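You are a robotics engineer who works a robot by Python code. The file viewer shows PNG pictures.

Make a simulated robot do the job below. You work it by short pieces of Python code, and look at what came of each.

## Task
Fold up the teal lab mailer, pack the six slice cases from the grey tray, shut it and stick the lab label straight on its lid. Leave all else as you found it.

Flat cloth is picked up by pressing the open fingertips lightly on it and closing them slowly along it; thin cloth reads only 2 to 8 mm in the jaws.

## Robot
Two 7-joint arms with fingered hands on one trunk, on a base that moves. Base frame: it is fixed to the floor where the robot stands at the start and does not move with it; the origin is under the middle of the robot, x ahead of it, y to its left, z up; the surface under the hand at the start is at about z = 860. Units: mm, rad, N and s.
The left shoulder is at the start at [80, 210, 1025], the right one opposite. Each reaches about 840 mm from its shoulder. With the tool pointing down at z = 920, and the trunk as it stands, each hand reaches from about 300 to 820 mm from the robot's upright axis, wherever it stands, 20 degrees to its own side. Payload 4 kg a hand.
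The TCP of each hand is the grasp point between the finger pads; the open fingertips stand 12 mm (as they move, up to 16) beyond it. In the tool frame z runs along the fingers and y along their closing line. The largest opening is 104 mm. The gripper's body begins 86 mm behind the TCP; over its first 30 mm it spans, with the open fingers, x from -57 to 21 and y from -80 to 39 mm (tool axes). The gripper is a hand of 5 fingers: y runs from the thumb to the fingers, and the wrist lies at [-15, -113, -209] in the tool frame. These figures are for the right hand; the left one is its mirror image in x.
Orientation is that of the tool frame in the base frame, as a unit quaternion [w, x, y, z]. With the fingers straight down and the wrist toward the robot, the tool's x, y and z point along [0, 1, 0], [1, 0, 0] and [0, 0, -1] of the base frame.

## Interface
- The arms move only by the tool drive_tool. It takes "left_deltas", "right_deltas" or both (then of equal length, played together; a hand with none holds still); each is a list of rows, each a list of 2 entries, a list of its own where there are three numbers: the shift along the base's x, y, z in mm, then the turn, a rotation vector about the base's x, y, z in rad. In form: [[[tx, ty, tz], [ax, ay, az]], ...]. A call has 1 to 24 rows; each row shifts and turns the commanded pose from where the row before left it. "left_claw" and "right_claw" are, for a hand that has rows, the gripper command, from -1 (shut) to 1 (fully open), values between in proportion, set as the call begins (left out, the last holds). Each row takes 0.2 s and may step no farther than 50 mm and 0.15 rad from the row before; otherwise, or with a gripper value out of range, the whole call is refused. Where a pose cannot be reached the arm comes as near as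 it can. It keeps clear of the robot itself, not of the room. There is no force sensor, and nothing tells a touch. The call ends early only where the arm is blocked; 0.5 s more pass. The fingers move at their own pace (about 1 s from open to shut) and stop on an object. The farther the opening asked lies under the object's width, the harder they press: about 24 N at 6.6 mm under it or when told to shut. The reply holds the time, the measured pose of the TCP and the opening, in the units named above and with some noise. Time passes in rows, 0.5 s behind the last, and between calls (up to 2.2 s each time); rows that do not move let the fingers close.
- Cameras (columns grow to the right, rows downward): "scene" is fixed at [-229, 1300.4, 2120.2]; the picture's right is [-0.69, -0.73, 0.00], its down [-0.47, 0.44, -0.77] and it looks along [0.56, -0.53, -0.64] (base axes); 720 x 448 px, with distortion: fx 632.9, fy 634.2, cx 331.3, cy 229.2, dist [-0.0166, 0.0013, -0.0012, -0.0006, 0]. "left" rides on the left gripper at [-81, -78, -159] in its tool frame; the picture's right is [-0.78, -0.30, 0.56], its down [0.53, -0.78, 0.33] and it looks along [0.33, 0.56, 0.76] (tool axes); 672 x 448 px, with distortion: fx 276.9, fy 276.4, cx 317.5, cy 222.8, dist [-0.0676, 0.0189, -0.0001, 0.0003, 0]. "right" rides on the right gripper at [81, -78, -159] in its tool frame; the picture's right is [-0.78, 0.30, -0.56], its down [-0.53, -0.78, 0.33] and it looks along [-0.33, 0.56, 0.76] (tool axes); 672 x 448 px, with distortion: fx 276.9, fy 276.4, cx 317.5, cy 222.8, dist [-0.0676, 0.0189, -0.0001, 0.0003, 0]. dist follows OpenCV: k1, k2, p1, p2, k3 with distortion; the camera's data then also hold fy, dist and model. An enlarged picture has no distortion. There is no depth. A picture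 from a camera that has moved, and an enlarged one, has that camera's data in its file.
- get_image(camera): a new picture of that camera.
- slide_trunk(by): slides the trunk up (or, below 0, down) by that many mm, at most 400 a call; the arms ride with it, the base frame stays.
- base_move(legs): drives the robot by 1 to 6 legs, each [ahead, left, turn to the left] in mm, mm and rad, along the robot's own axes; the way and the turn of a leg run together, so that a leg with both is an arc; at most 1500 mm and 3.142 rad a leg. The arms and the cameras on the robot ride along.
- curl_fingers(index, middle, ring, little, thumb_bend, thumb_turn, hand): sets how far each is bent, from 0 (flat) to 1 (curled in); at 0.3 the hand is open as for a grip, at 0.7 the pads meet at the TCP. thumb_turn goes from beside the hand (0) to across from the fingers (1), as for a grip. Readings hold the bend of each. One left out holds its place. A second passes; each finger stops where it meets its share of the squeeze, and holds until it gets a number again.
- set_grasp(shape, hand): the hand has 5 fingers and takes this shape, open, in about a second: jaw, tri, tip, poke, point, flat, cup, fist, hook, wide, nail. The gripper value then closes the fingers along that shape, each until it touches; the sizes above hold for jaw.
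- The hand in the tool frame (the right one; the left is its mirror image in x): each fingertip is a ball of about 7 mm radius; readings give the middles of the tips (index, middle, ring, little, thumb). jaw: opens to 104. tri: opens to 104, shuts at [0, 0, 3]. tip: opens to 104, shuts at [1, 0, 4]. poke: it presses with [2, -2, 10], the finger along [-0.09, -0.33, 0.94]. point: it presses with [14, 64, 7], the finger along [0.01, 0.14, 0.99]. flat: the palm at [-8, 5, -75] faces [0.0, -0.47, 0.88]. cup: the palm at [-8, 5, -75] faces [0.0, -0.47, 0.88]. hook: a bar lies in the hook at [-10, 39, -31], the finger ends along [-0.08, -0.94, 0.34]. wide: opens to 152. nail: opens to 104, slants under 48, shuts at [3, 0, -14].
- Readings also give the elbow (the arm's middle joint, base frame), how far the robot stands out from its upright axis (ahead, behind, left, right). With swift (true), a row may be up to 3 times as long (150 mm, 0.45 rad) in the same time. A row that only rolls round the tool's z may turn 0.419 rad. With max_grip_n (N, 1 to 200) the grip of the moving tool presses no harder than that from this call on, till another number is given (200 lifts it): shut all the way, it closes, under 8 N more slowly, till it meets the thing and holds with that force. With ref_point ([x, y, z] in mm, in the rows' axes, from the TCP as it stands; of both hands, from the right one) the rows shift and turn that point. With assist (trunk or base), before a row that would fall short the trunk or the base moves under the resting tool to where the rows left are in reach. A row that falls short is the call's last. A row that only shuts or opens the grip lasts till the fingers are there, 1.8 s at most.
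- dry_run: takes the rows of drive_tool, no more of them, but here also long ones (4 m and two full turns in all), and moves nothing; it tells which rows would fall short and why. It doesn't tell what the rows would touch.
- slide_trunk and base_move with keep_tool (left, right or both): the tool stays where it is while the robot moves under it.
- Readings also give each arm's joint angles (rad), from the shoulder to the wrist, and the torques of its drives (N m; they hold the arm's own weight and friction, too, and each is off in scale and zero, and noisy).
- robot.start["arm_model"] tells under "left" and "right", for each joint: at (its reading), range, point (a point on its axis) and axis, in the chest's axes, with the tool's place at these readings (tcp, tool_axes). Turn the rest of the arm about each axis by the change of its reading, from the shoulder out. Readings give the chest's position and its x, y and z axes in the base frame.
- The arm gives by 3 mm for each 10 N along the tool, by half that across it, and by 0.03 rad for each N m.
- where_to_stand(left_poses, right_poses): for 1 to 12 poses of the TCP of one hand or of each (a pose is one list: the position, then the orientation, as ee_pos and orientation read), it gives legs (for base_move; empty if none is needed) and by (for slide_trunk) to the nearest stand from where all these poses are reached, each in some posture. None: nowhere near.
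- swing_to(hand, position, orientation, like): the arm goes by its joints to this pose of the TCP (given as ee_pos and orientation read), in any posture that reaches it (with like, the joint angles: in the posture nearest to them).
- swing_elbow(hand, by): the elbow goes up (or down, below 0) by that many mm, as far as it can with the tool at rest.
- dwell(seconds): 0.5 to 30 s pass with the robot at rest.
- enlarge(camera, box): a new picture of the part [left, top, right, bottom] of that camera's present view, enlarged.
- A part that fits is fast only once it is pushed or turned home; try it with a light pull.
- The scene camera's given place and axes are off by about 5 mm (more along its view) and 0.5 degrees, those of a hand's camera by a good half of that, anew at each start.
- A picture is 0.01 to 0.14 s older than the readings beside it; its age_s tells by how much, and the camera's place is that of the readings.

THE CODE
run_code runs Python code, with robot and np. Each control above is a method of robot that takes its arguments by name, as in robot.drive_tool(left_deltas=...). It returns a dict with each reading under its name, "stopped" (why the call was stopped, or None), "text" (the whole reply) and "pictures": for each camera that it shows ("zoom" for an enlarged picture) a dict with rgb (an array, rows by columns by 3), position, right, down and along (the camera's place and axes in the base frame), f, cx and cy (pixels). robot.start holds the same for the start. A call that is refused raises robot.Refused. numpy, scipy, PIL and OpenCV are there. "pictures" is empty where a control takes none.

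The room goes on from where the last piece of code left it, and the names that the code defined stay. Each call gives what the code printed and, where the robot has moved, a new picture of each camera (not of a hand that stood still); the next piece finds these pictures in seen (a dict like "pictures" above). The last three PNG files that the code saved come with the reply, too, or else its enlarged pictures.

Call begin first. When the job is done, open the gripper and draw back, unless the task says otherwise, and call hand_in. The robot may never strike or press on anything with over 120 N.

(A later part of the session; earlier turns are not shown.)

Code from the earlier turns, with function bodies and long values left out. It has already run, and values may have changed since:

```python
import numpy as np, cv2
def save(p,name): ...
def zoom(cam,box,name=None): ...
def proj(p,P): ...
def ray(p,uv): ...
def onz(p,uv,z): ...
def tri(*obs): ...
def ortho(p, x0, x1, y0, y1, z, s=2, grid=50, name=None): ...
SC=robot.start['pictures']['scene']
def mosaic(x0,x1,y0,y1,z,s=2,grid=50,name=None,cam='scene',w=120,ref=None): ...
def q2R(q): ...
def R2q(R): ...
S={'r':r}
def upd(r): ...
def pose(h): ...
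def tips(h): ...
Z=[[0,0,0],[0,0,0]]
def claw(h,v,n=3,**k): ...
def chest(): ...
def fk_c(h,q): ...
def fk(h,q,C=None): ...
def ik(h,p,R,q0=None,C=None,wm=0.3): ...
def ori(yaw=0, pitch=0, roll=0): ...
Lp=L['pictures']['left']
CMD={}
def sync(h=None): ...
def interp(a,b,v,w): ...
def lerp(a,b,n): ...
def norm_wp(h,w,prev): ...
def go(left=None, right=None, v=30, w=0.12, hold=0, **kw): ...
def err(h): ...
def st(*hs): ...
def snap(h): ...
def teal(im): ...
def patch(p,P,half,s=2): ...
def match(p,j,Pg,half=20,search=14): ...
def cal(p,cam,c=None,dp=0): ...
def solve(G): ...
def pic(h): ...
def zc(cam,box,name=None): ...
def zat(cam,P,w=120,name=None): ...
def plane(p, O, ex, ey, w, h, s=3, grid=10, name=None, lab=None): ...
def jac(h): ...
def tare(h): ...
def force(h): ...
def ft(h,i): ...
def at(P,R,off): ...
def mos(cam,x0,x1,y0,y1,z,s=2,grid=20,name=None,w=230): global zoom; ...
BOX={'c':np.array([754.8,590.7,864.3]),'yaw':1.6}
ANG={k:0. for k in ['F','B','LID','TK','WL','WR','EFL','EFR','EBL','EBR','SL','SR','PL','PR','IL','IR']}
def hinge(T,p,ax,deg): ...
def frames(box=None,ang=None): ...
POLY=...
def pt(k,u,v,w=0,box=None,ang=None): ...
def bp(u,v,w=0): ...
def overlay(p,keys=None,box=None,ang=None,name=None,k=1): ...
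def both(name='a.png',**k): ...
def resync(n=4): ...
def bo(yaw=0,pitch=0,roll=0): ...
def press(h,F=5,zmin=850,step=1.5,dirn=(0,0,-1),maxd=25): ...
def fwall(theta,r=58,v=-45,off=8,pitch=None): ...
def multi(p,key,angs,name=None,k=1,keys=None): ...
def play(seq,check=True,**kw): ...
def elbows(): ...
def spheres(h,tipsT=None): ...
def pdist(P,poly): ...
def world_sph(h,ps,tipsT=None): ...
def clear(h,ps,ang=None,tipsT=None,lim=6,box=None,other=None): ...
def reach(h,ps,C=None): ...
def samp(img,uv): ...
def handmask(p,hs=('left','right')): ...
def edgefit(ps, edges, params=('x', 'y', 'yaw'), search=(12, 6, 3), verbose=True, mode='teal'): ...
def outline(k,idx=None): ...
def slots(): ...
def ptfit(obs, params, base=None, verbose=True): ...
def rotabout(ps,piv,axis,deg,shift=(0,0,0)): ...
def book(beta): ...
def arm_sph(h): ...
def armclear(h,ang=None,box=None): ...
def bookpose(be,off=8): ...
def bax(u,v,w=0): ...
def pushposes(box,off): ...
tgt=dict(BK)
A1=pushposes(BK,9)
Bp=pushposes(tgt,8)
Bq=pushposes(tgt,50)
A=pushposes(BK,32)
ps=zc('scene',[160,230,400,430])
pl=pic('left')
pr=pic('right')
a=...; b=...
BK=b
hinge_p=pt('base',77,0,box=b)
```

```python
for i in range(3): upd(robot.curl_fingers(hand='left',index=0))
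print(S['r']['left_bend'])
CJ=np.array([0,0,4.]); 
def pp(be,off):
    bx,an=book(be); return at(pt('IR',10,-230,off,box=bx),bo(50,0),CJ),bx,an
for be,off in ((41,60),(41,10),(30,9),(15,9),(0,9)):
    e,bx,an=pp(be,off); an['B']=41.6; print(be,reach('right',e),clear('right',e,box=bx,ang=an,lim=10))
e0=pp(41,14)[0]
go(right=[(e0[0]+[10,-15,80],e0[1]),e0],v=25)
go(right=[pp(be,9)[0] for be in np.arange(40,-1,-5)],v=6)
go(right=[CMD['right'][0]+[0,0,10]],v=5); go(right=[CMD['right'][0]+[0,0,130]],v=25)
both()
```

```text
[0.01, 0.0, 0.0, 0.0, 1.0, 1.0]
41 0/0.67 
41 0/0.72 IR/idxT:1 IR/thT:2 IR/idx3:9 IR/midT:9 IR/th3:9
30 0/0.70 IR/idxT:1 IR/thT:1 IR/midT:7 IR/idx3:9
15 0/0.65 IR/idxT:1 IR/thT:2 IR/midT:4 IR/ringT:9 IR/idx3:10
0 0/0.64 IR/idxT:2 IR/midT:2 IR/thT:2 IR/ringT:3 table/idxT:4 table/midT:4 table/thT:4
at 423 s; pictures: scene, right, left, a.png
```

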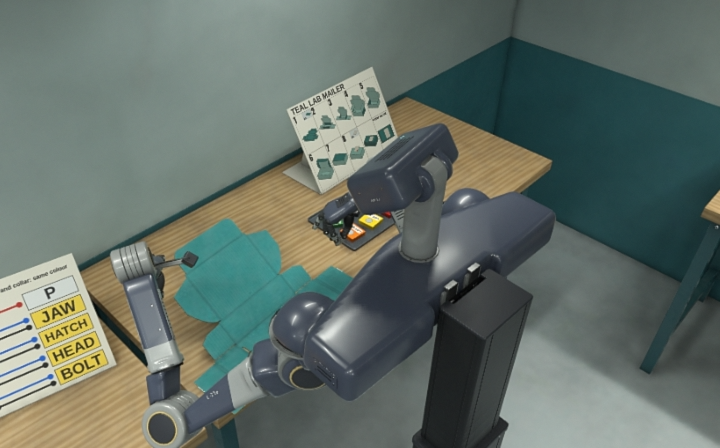

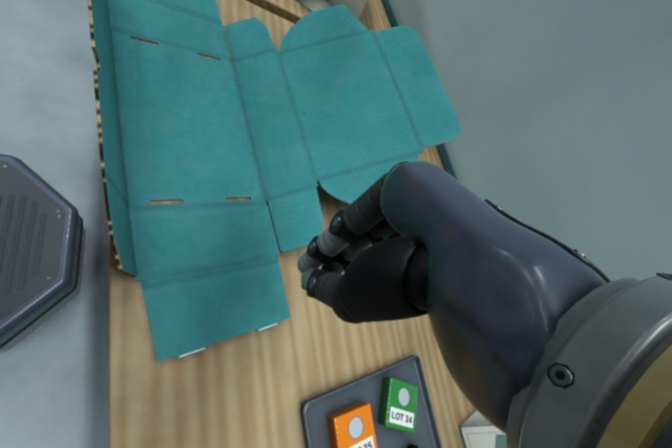

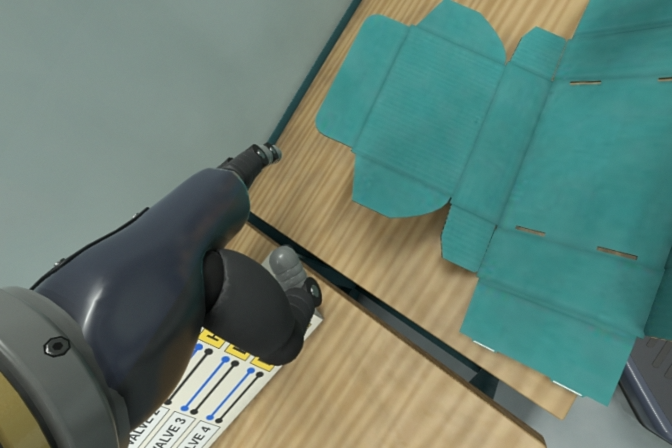

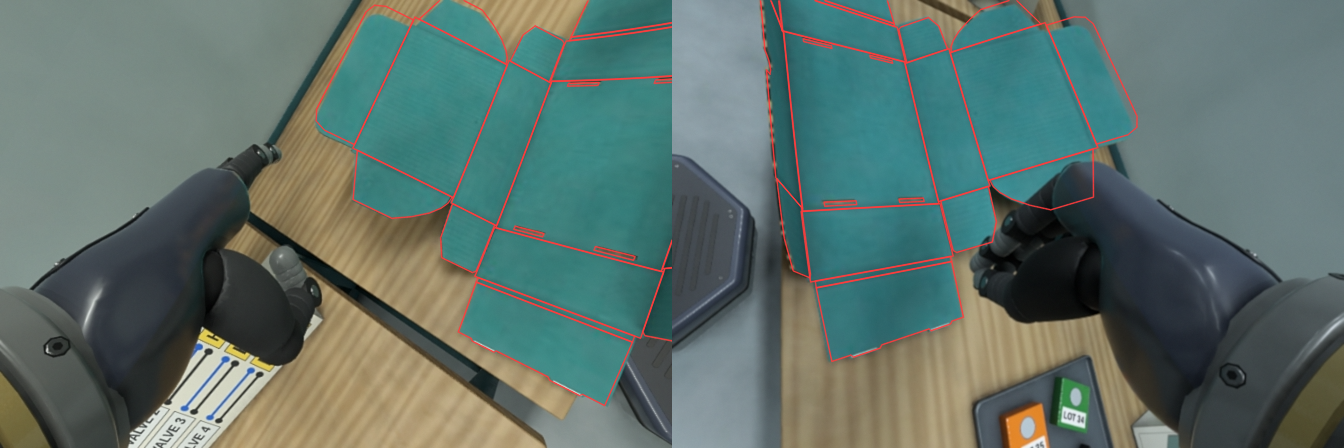

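```python
EB_=outline('IL')+outline('IR')+slots()
b,a=edgefit([pic('left'),pic('right')],EB_+outline('WL')+outline('TK'),params=('x','y','z','yaw','B','LID'),search=(12,6,3)); BOX.update(b); ANG.update(a); BOX['c'][2]=863.5
print('sign',onz(cal(SC,'scene'),(117,366),863),tri((cal(SC,'scene'),(117,366)),(pl,(322,319))), tri((cal(SC,'scene'),(72,253)),(cal(Lp,'left'),(254,59))))
PL=np.array(S['r']['left_fingertips']); iL=PL[0]; print(PL)
hr=at(bp(-15,10,7.5),bo(30,15),CJ); print(reach('right',hr))
def lidpose(th_,yaw,pit,u=182,v=70,off=8,lam=0.15):
    a={'B':th_,'LID':lam*max(0,th_-40)}; return at(pt('LID',u,v,-off,ang=a),bo(yaw,pit),iL),a
for th_,yaw,pit,v,off in [(40,-85,20,200,22),(40,-95,22,150,24),(40,-105,22,110,20),(40,-110,22,75,12),(50,-108,22,70,8),(60,-103,20,70,8),(75,-98,18,70,8),(90,-94,15,70,8),(105,-90,10,70,8),(115,-90,10,70,8)]:
    e,a=lidpose(th_,yaw,pit,v=v,off=off); w=e[0]+e[1].apply([15,-113,-209])
    print(th_,yaw,reach('left',e),'wrist',w,clear('left',e,ang=a,lim=8),'| R:',clear('right',hr,ang=a,lim=15).replace('table','t').replace('base','b')[60:])
```

```text
fit [234, 233] med 0.48 [649.4 630.6 865.4] 7.81 {'B': np.float64(39.1), 'LID': np.float64(-1.9)}
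sign [ 859.  1012.8  863. ] (array([ 862.4, 1013.3,  862.5]), [2.4, 2.4]) (array([1007.5,  985. , 1126.7]), [0.4, 0.4])
[[-12.1  95.8 -24. ]
 [ 10.5 105.6 -20.4]
 [ 33.   98.7 -25.6]
 [ 54.4  77.8 -38.9]
 [ -6.   -4.  -41.5]]
0/0.70
40 -85 0/0.23 wrist [ 761.  1111.1 1016.6]  | R: :3
40 -95 13/0.00 wrist [ 814.4 1066.6 1005.9]  | R: :3
40 -105 30/0.00 wrist [ 862.9 1020.1 1009. ] WL/idx1:6 | R: :3
40 -110 35/0.00 wrist [ 884.8  978.6 1015.1] WL/palm:-2 WL/idx1:0 WL/idx2:3 LID/idx2:3 LID/idx3:4 LID/idx1:4 LID/idxT:4 | R: :3
50 -108 16/0.00 wrist [ 861.7  974.3 1032.8] LID/idxT:0 LID/idx3:1 LID/idx2:1 WL/palm:1 LID/idx1:2 WL/idx2:2 WL/idx1:2 | R: :3
60 -103 0/0.34 wrist [ 824.1  974.2 1054.1] LID/idxT:0 LID/idx3:1 LID/idx2:1 WL/palm:1 WL/idx2:2 WL/idx1:2 LID/idx1:2 | R: :3
75 -98 0/0.56 wrist [ 775.8  970.4 1075.7] LID/idxT:0 LID/idx3:1 LID/idx2:2 WL/idx2:4 WL/idx1:4 LID/idx1:4 WL/palm:5 | R: :3
90 -94 0/0.65 wrist [ 730.   961.7 1093.9] LID/idxT:0 LID/idx3:2 LID/idx2:3 WL/idx2:6 WL/idx1:6 LID/idx1:6 | R: :3
105 -90 0/0.72 wrist [ 685.6  946.2 1112.2] LID/idxT:0 LID/idx3:3 LID/idx2:4 | R: :3
115 -90 0/0.73 wrist [ 667.4  943.7 1105.9] LID/idxT:0 LID/idx3:3 LID/idx2:6 | R: :2
at 423 s; pictures: none, as the robot has not moved
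```

```python
upd(robot.base_move(legs=[[40,0,0]])); resync(2); print(S['r']['robot x, y, heading'])
go(right=[(hr[0]+[0,-60,130],hr[1]),(hr[0]+[0,0,40],hr[1]),hr[0]+[0,0,6]],v=25); press('right',10,step=2)
e,a=lidpose(39,-82,20,v=205,off=26)
go(left=[(e[0]+[-20,10,110],e[1]),e],v=25); elbows()
e,a=lidpose(39,-88,22,v=130,off=27); print(clear('left',e,ang=a,lim=10))
go(left=[e],v=15)
both()
```

```text
[260.6, 639.5, -0.004]
right press 12 cmd [632.3 637.8 868.9] F [  4.6   3.2 -13.1] tips z [872.5 872.5 874.7 910.  873.4]
elbows [468.8, 1005.8, 1051.3] [222.2, 453.2, 1000.6]
table/th2:5 table/th3:5
at 438 s; pictures: scene, right, left, a.png
```

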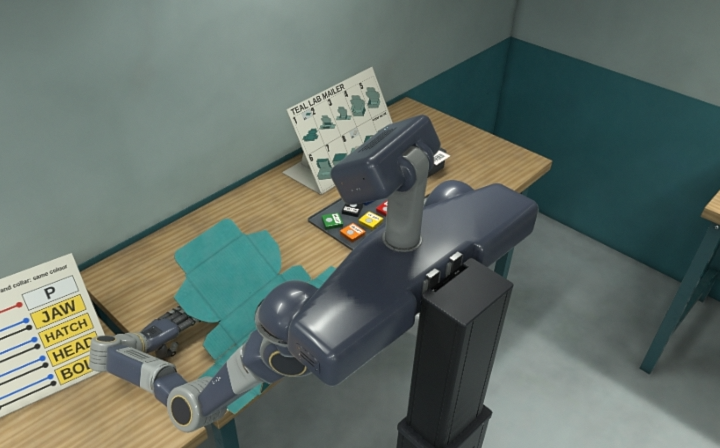

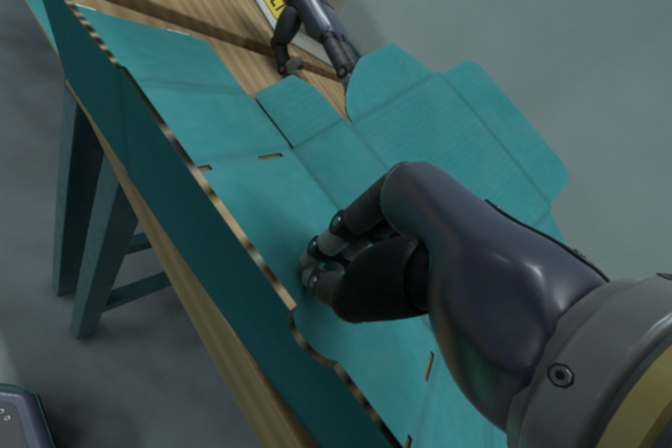

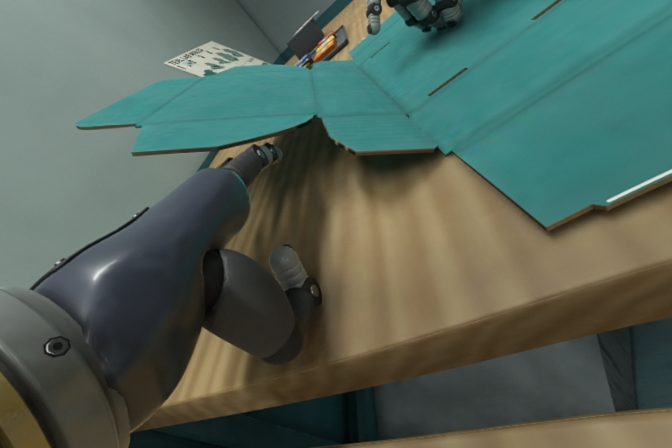

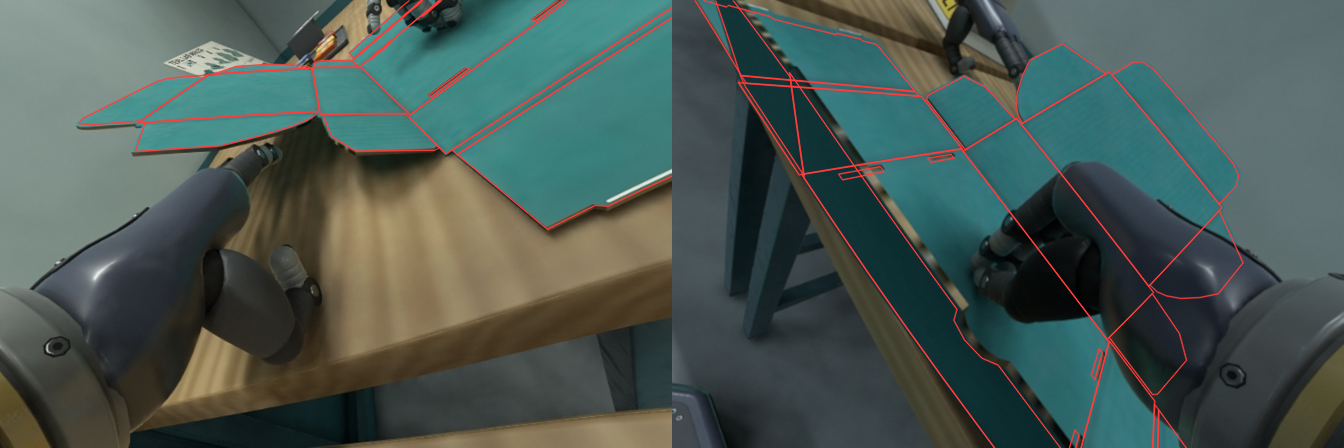

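```python
ANG['F']=77
path=[lidpose(*x[:3],v=x[3],off=x[4]) for x in [(42,-92,22,115,20),(48,-97,22,100,13),(55,-101,22,85,9),(62,-102,20,70,8),(70,-99,19,70,8),(80,-96,17,70,8),(90,-94,15,70,8)]]
for e,a in path: print(a['B'],clear('left',e,ang=a,lim=3))
go(left=[e for e,a in path[:4]],v=8); print(force('right')); a1=np.hstack([overlay(pic(h),ang=path[3][1]) for h in ('left','right')])
go(left=[e for e,a in path[4:]],v=8); print(force('right')); a2=np.hstack([overlay(pic(h),ang=path[-1][1]) for h in ('left','right')])
save(np.vstack([a1,a2]),'a.png'); elbows()
```

```text
42 WL/idx1:2
48 WL/idx1:-3 WL/idx2:1
55 WL/palm:-2 WL/idx1:-0 WL/idx2:1 LID/idx2:1 LID/idx3:1 LID/idxT:2
62 LID/idxT:1 LID/idx3:1 LID/idx2:1 WL/palm:2 WL/idx2:2 WL/idx1:2 LID/idx1:2
70 LID/idxT:1 LID/idx3:1 LID/idx2:1 WL/palm:3 WL/idx2:3 WL/idx1:3 LID/idx1:3
80 LID/idxT:1 LID/idx3:2 LID/idx2:2
90 LID/idxT:1 LID/idx3:2 LID/idx2:3
[  3.7   1.9 -11.4]
[  3.7   2.5 -11.8]
elbows [434.9, 973.3, 1017.5] [222.2, 453.2, 1000.6]
at 444 s; pictures: scene, left, a.png
```

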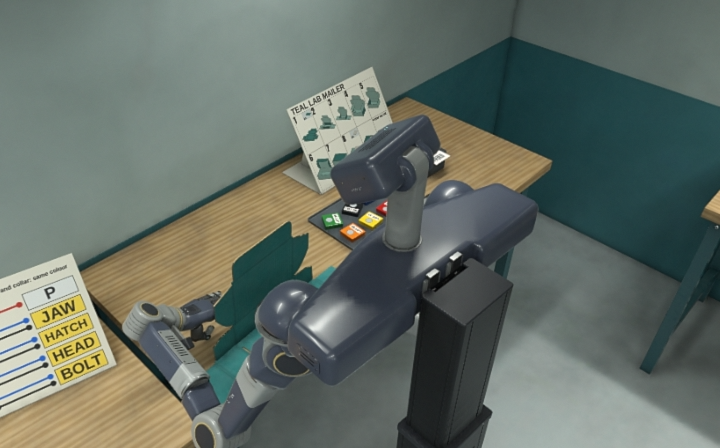

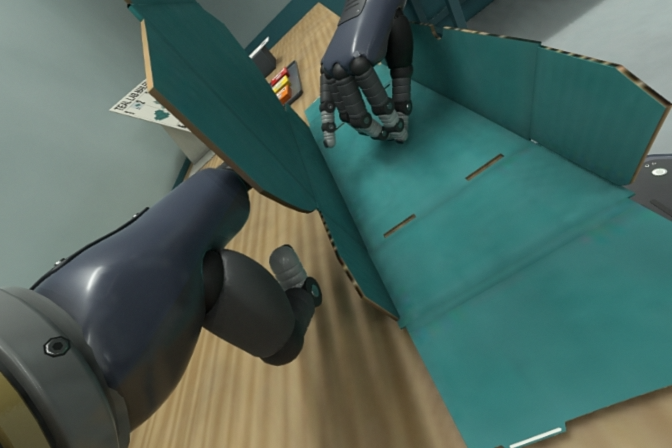

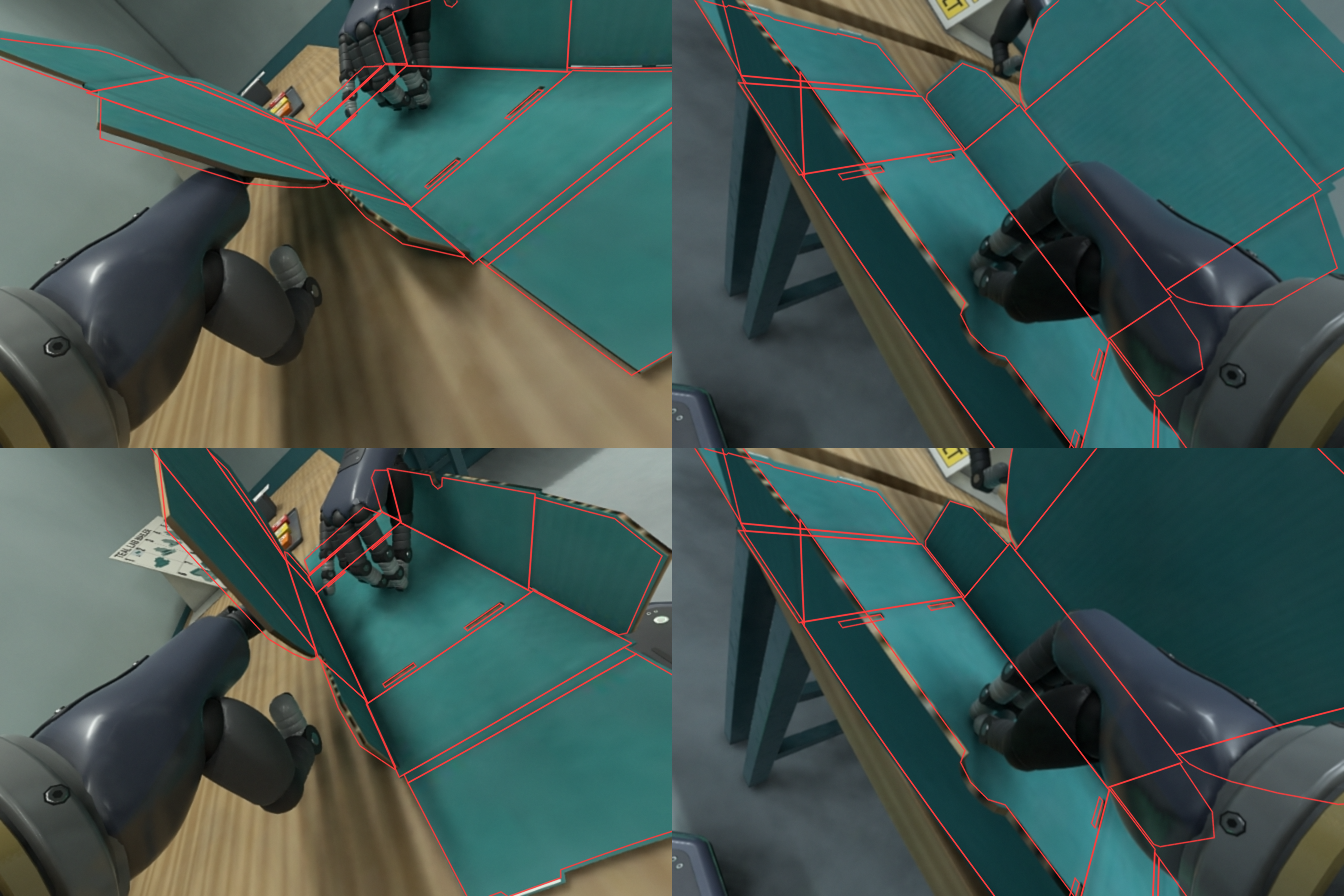

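```python
upd(robot.curl_fingers(hand='right',little=0.8)); upd(robot.curl_fingers(hand='right',little=0.8)); print(S['r']['right_fingertips'],force('right'))
def bwall(th_,yaw=-94,pit=10,r=58,v=70,off=8):
    a={'B':th_,'LID':2}; return at(pt('B',77+r,v,-off,ang=a),bo(yaw,pit),iL),a
for t in (90,100,110,115,120,125):
    e,a=bwall(t); print(t,reach('left',e),clear('left',e,ang=a,lim=6),'| R',[x for x in clear('right',pose('right'),ang=a,lim=25).split() if not x.startswith(('table','base'))],armclear('right',a))
def clear2(h,ps,ang=None,tipsT=None,lim=6,box=None,other=None,skip=('table','base')):
    W,r,tag=world_sph(h,ps,tipsT); F=frames(box,ang); res={}
    for k in POLY:
        if k in skip: continue
        Pl=(np.c_[W,np.ones(len(W))]@np.linalg.inv(F[k]).T)[:,:3]; d=pdist(Pl,POLY[k][0])-r-0.75; i=d.argmin()
        if d[i]<lim: res[k+'/'+tag[i]]=int(round(d[i]))
    return res
for t in (110,115,120,125): print(t,clear2('right',pose('right'),ang={'B':t,'LID':2},lim=40))
```

```text
[[6.8, 3.6, 3.5], [-11.1, 1.8, 3.2], [-27.3, 3.0, 1.9], [-45.3, 14.4, -12.2], [-1.0, -4.5, 1.8]] [  1.    0.  -11.8]
90 0/0.70 B/idxT:4 B/idx3:4 B/idx2:5 LID/idx2:5 WL/idx2:6 WL/idx1:6 LID/idx1:6 | R [] [(78, 'F'), (83, 'EFR')]
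100 0/0.70 B/idxT:3 B/idx3:4 B/idx2:5 | R [] [(78, 'F'), (83, 'EFR')]
110 0/0.71 B/idxT:2 B/idx3:4 | R [] [(78, 'F'), (83, 'EFR')]
115 0/0.71 B/idxT:2 B/idx3:4 | R [] [(71, 'TK'), (78, 'F')]
120 0/0.71 B/idxT:1 B/idx3:4 | R ['LID/palm:3'] [(47, 'TK'), (62, 'LID')]
125 0/0.71 B/idxT:1 B/idx3:4 | R ['LID/palm:-8', 'LID/lit1:-6', 'LID/ring1:-6', 'LID/mid1:-2'] [(23, 'TK'), (46, 'LID')]
110 {'F/th1': 20, 'B/lit2': 25, 'LID/palm': 23}
115 {'F/th1': 20, 'B/lit2': 19, 'LID/palm': 13}
120 {'F/th1': 20, 'B/lit2': 13, 'LID/palm': 3}
125 {'F/th1': 20, 'B/lit2': 7, 'LID/palm': -8, 'TK/wrist': 20, 'WR/wrist': 39}
at 447 s; pictures: scene
```

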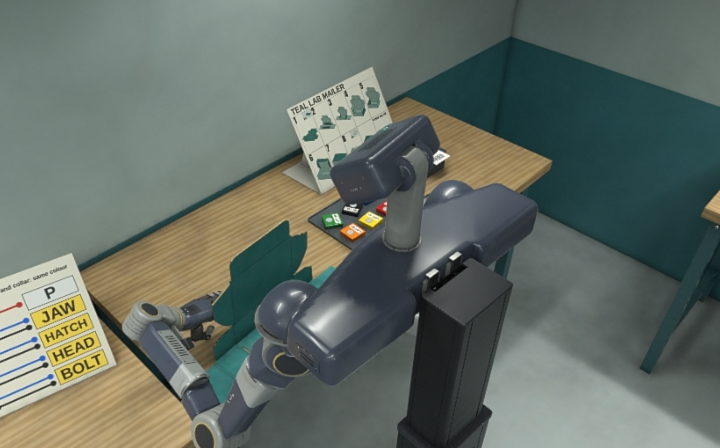

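```python
go(left=[bwall(t,off=6)[0] for t in (92,100,108,114,118)],v=8); print(force('right'),ft('left',0))
upd(robot.dwell(seconds=15)); 
a1=np.hstack([overlay(pic(h),ang={'B':118,'LID':2}) for h in ('left','right')])
go(left=[bwall(t,yaw=y,pit=p,off=8,v=v)[0] for t,y,p,v in ((110,-94,10,70),(100,-94,12,70),(90,-96,15,75),(80,-100,18,80),(70,-104,20,90),(64,-104,20,100))],v=8)
upd(robot.dwell(seconds=1))
a2=np.hstack([multi(pic(h),'B',[70,80,90],keys=['B','EBL','WL']) for h in ('left','right')])
save(np.vstack([a1,a2]),'a.png')
```

```text
[  2.4   1.6 -13.5] [ -7.2  96.5 -24.7]
at 469 s; pictures: scene, left, a.png
```

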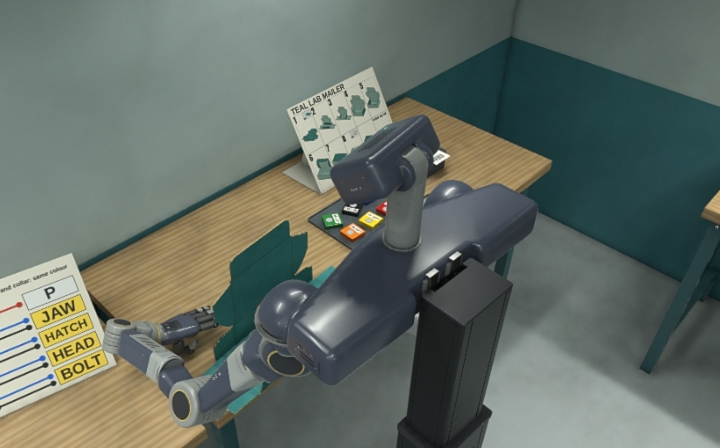

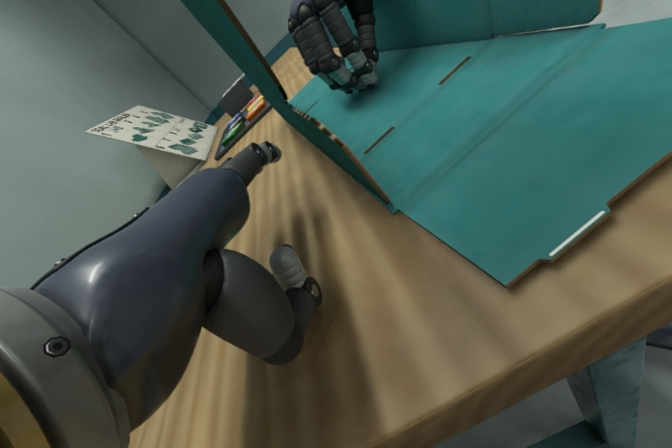

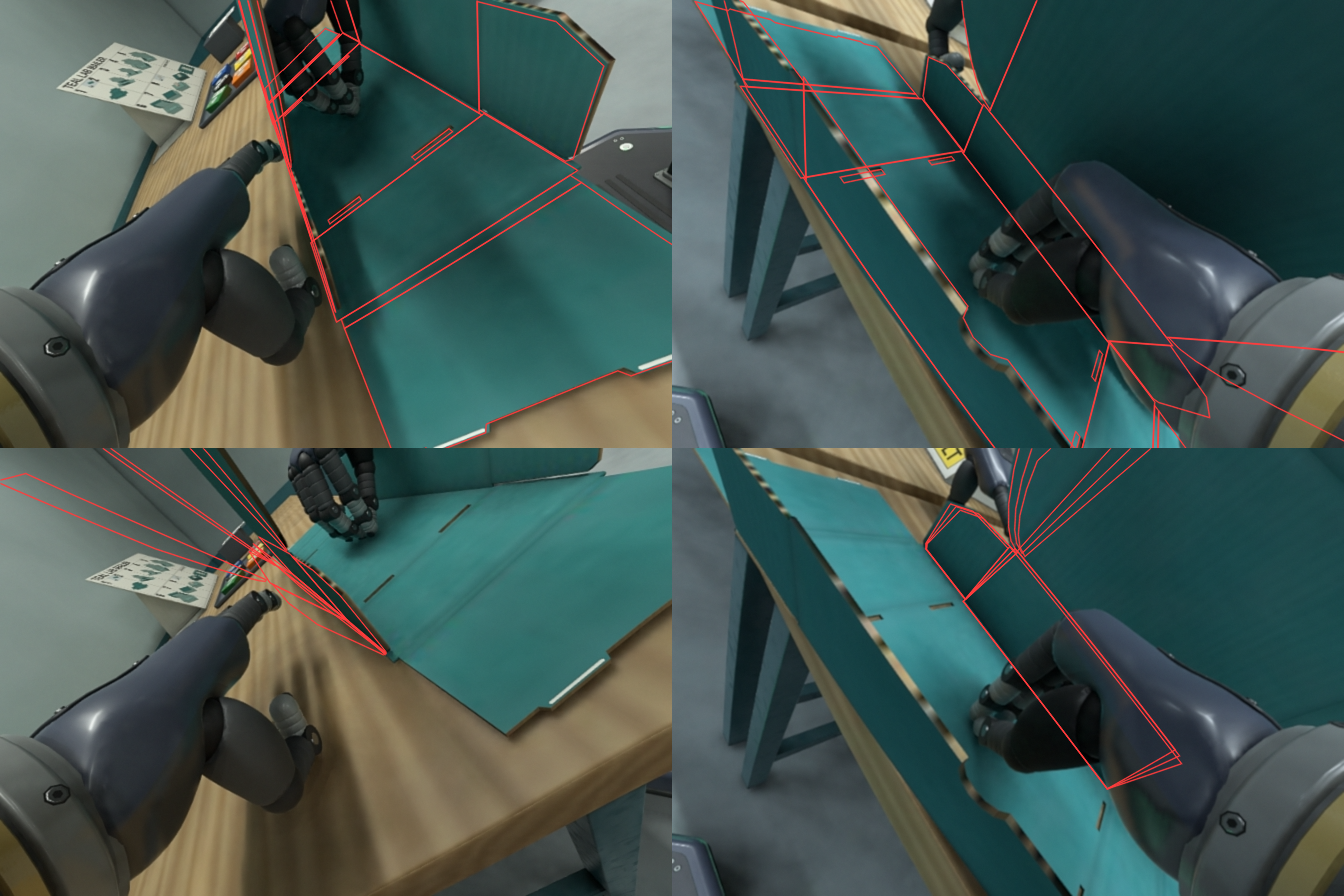

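```python
e,a=bwall(64,yaw=-95,pit=15,v=210)
go(left=[e,([720,900,1030],ori(-45,10))],v=25)
ANG.update(B=92,LID=3)
pl=pic('left'); both()
```

```text
at 472 s; pictures: scene, left, a.png
```

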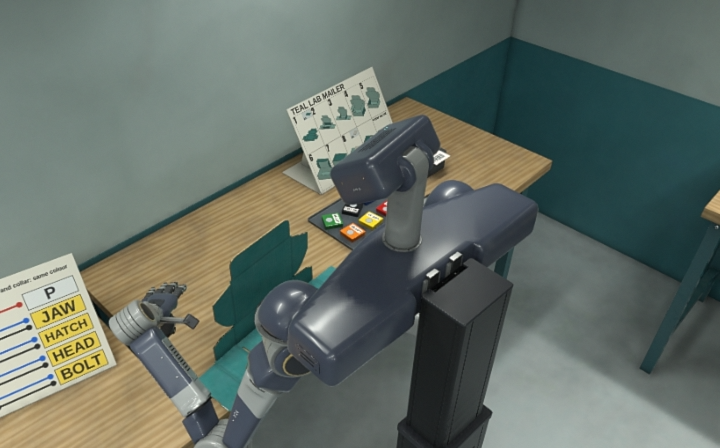

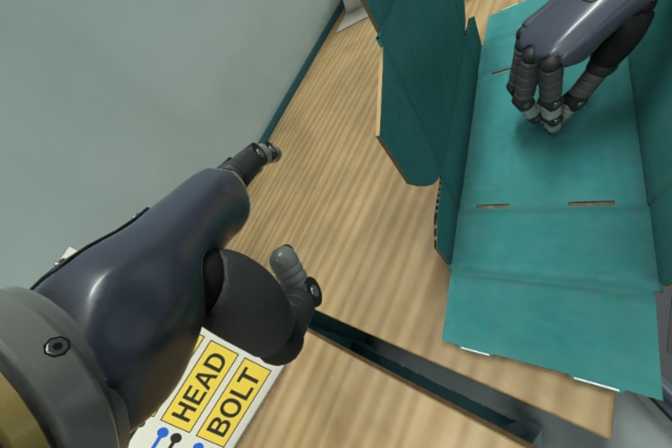

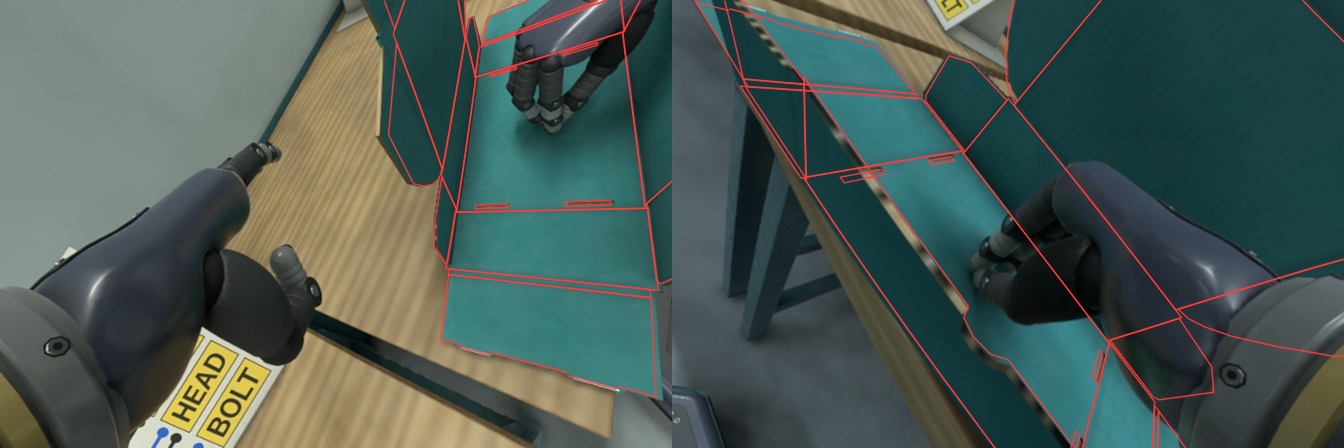

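```python
ANG.update(B=91,LID=0.5)
for i in range(3): upd(robot.curl_fingers(hand='left',middle=1,ring=1,little=1))
STL=np.array(S['r']['left_fingertips']); iL=STL[0]; print(STL)
for yaw,u,pit in ((60,0,0),(70,0,0),(70,5,0),(80,-5,0),(60,8,0)):
    e=at(bp(u,-40,7.5),bo(yaw,pit),CJ); print(yaw,u,reach('right',e),clear2('right',e,ang={'F':118},lim=25))
def fw(t,off=7,v=50,yaw=-25,pit=-10): return at(pt('F',-77-58,v,-off,ang={'F':t}),bo(yaw,pit),iL)
for t in (70,90,118): print(t,fw(t)[0],reach('left',fw(t)),clear('left',fw(t),ang={'F':t},lim=30,other=world_sph('right',at(bp(0,-40,7.5),bo(70,0),CJ))))
```

```text
[[-12.4  96.4 -25.6]
 [  9.8 -20.6 -29.4]
 [ 23.4 -24.2 -31.1]
 [ 31.9 -20.7 -39.5]
 [ -6.9  -3.5 -41.2]]
60 0 0/0.69 {'F/th1': 17, 'B/lit1': 24, 'LID/palm': 17}
70 0 0/0.69 {'F/th1': 20, 'B/lit1': 23, 'LID/palm': 17}
70 5 0/0.71 {'F/th1': 25, 'B/lit1': 18, 'LID/palm': 12}
80 -5 0/0.67 {'F/th1': 18, 'LID/palm': 23}
60 8 0/0.78 {'B/lit1': 16, 'LID/palm': 9}
70 [448.8 707.2 907.1] 0/0.17 F/idxT:-1 F/idx3:2 F/idx2:4 F/idx1:23
90 [468.1 709.9 913. ] 0/0.17 F/idxT:-1 F/idx3:4 F/idx2:9 F/idx1:28
118 [495.9 713.7 909.5] 0/0.21 F/idxT:-1 F/idx3:7 F/idx2:14
at 476 s; pictures: scene
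```

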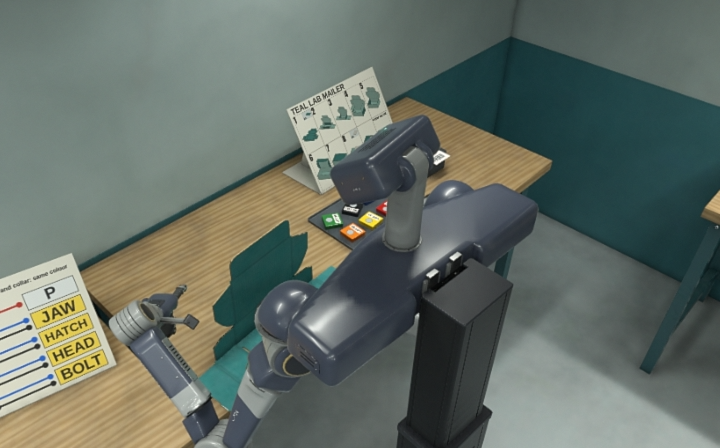

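```python
go(right=[CMD['right'][0]+[0,0,30]],v=10)
go(right=[(bp(-5,-60,130),bo(60,0))],v=25)
upd(robot.base_move(legs=[[-120,0,0]])); resync(2); print(S['r']['robot x, y, heading'])
upd(robot.curl_fingers(hand='left',middle=1,ring=1,little=1)); STL=np.array(S['r']['left_fingertips']); iL=STL[0]; print(STL)
b,a=edgefit([pic('left'),pic('right')],EB_,params=('x','y','z','yaw'),search=(10,5,3)); BOX.update(b); BOX['c'][2]=863.5
hr=at(bp(0,-40,7.5),bo(70,0),CJ)
go(right=[(hr[0]+[0,0,100],hr[1]),hr[0]+[0,0,6]],v=25); press('right',9,step=2)
e=fw(65,off=20)
go(left=[([520,830,1040],ori(-25,0)),(e[0]+[-5,10,70],e[1]),e],v=30)
go(left=[fw(t) for t in (75,85,95,105,112,118)],v=7); print(ft('left',0),force('right'))
both(ang={'F':118})
```

```text
[139.9, 637.9, -0.005]
[[-12.4  96.4 -25.6]
 [ 10.6  -7.  -56.1]
 [ 25.3 -10.2 -62.9]
 [ 37.2  -9.8 -67. ]
 [ -5.9  -4.7 -41. ]]
fit [176, 137] med 0.54 [647.9 630.5 864.4] 7.92 {}
right press 12 cmd [653.4 590.9 869. ] F [ 1.1  2.4 -9.3] tips z [871.1 871.9 873.3 901.8 872.8]
[-10.2 100.6 -31.9] [ 0.8 -0.5 -9. ]
at 496 s; pictures: scene, right, left, a.png
```

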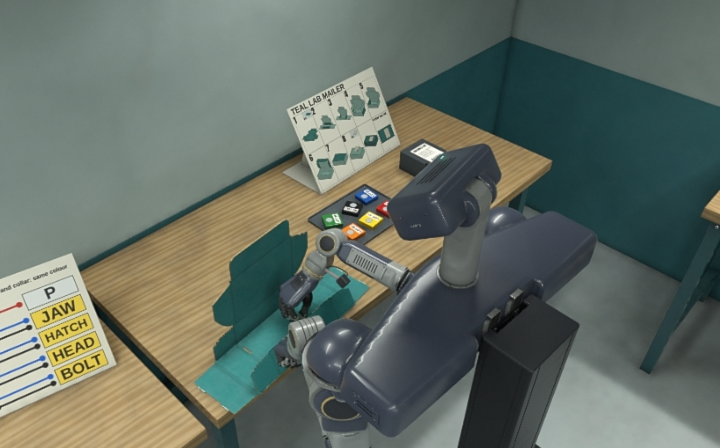

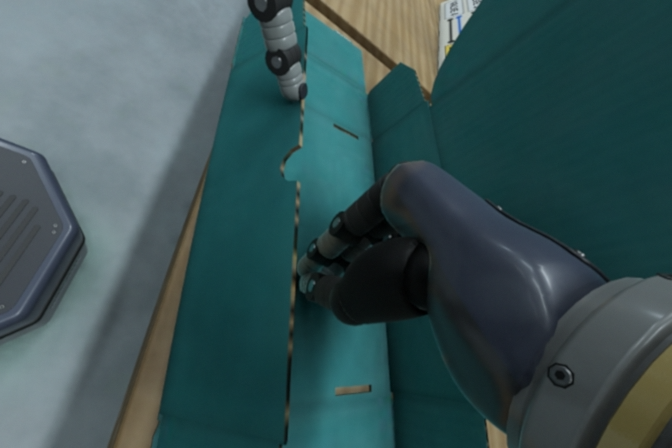

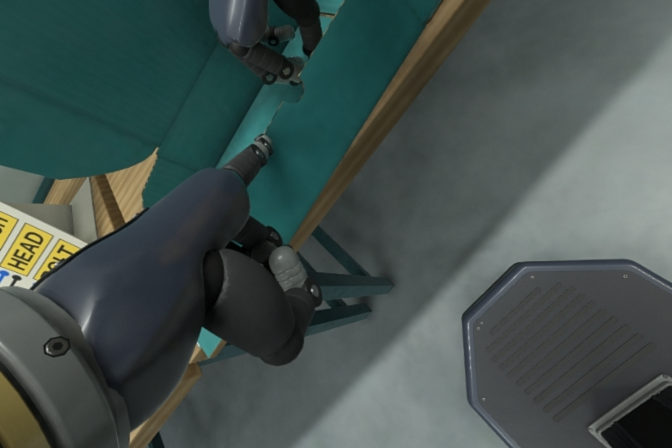

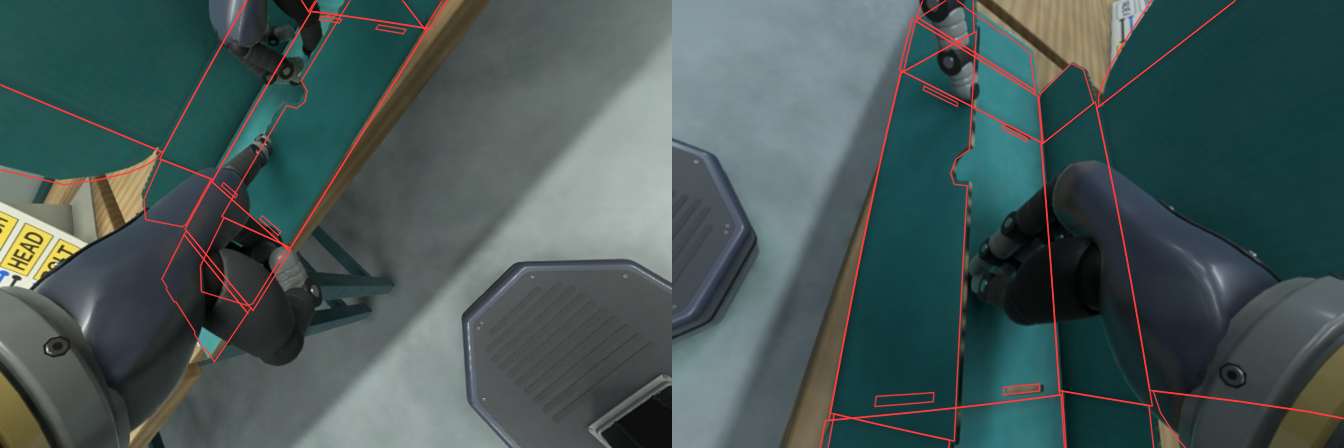

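```python
go(left=[fw(t) for t in (110,100,90,80)]+[fw(70,off=25)],v=8)
upd(robot.dwell(seconds=1))
save(np.hstack([multi(pic(h),'F',[80,90,100]) for h in ('left','right')]),'a.png')
```

```text
at 500 s; pictures: scene, left, a.png
```

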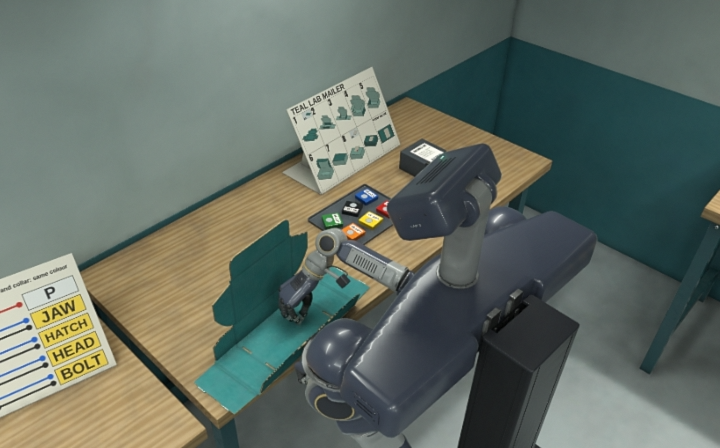

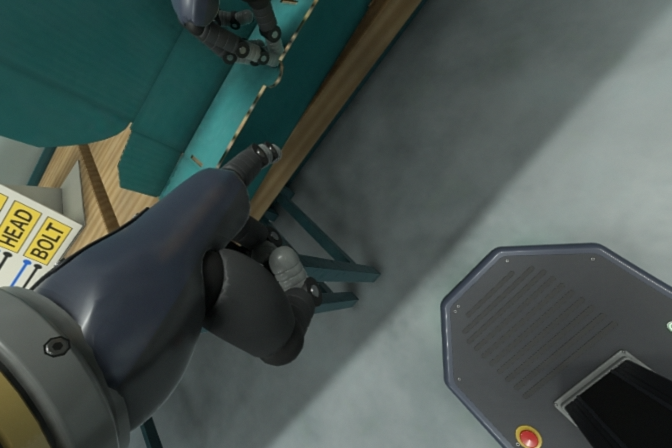

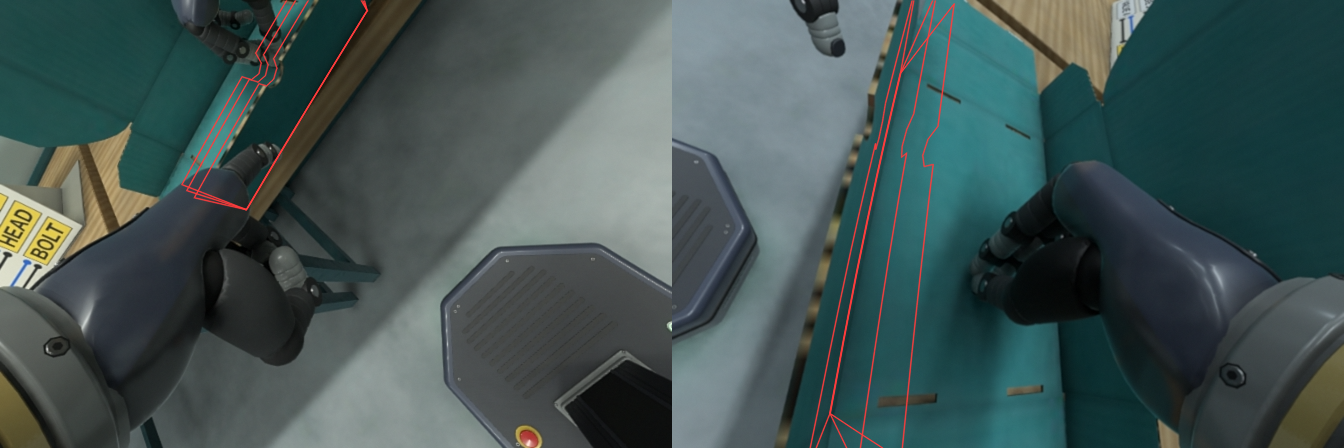

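```python
go(left=[fw(t) for t in (75,85,95,105,112,118)],v=9)
upd(robot.dwell(seconds=15))
go(left=[fw(t) for t in (110,100,90,80)]+[fw(70,off=25)],v=8)
upd(robot.dwell(seconds=1))
a=multi(pic('right'),'F',[80,90,100]); a=multi(dict(pic('right'),rgb=a),'B',[80,90],keys=['EBL','WL'])
upd(robot.dwell(seconds=15))
b=multi(pic('right'),'F',[80,90,100]); b=multi(dict(pic('right'),rgb=b),'B',[80,90],keys=['EBL','WL'])
save(np.hstack([a,b]),'a.png')
```

```text
at 537 s; pictures: scene, a.png
```

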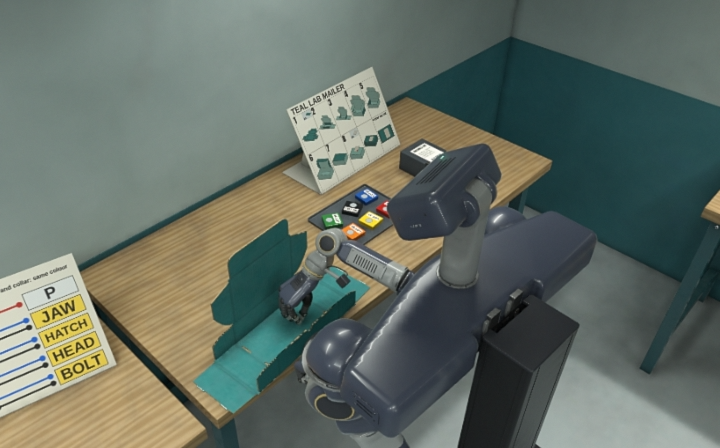

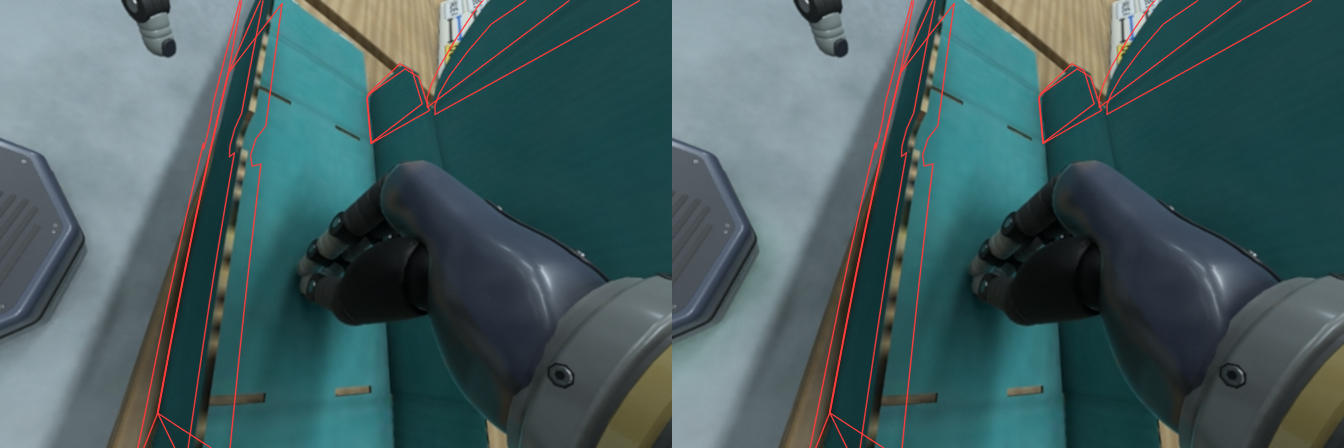

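```python
ANG['F']=92
b,a=edgefit([pic('left'),pic('right')],EB_,params=('x','y','yaw'),search=(8,5,3)); BOX.update(b)
iL=STL[0]
def ear(k,phi,yaw,pit=-12,r=52,hh=27,off=8,tip=None):
    s=1 if k[-1]=='L' else -1; f=-1 if k[1]=='F' else 1
    return at(pt(k,f*(77+hh),s*(115.5+r),-off,ang={k:phi}),bo(-s*yaw,pit),tip if tip is not None else iL)
PE=[(0,20),(15,25),(30,32),(45,40),(60,48),(75,56),(90,64),(105,72),(113,76),(120,80)]
for ph,y in PE:
    e=ear('EFL',ph,y); print(ph,reach('left',e),clear('left',e,ang={'EFL':ph},lim=10,tipsT=STL,other=world_sph('right',pose('right'))))
```

```text
fit [14, 104] med 1.96 [650.5 630.4 863.5] 7.47 {}
0 0/0.36 EFL/idxT:0 EFL/idx3:6
15 0/0.41 EFL/idxT:0 EFL/idx3:6
30 0/0.45 EFL/idxT:0 EFL/idx3:6
45 0/0.36 EFL/idxT:0 EFL/idx3:6
60 0/0.34 EFL/idxT:0 EFL/idx3:6
75 0/0.57 EFL/idxT:0 EFL/idx3:6
90 0/0.70 EFL/idxT:0 EFL/idx3:5
105 0/0.63 EFL/idxT:0 EFL/idx3:5 EFL/idx2:9
113 0/0.65 EFL/idxT:0 EFL/idx3:5 EFL/idx2:9
120 0/0.70 EFL/idxT:0 EFL/idx3:5 EFL/idx2:8
at 537 s; pictures: none, as the robot has not moved
```

```python
BOX.update(c=np.array([649,630.5,863.5]),yaw=7.8)
go(left=[ear('EFL',0,20,off=40),ear('EFL',0,20,off=12)],v=20)
go(left=[ear('EFL',ph,y) for ph,y in PE[1:]],v=8,w=0.1)
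upd(robot.dwell(seconds=7))
a1=np.hstack([overlay(pic(h),ang={'EFL':120},keys=['EFL','F','base']) for h in ('left','right')])
go(left=[ear('EFL',ph,y) for ph,y in PE[::-1][1:5]]+[ear('EFL',60,50,off=30)],v=10)
a2=np.hstack([multi(pic(h),'EFL',[70,80,90]) for h in ('left','right')]); save(np.vstack([a1,a2]),'a.png')
```

```text
at 554 s; pictures: scene, left, a.png
```

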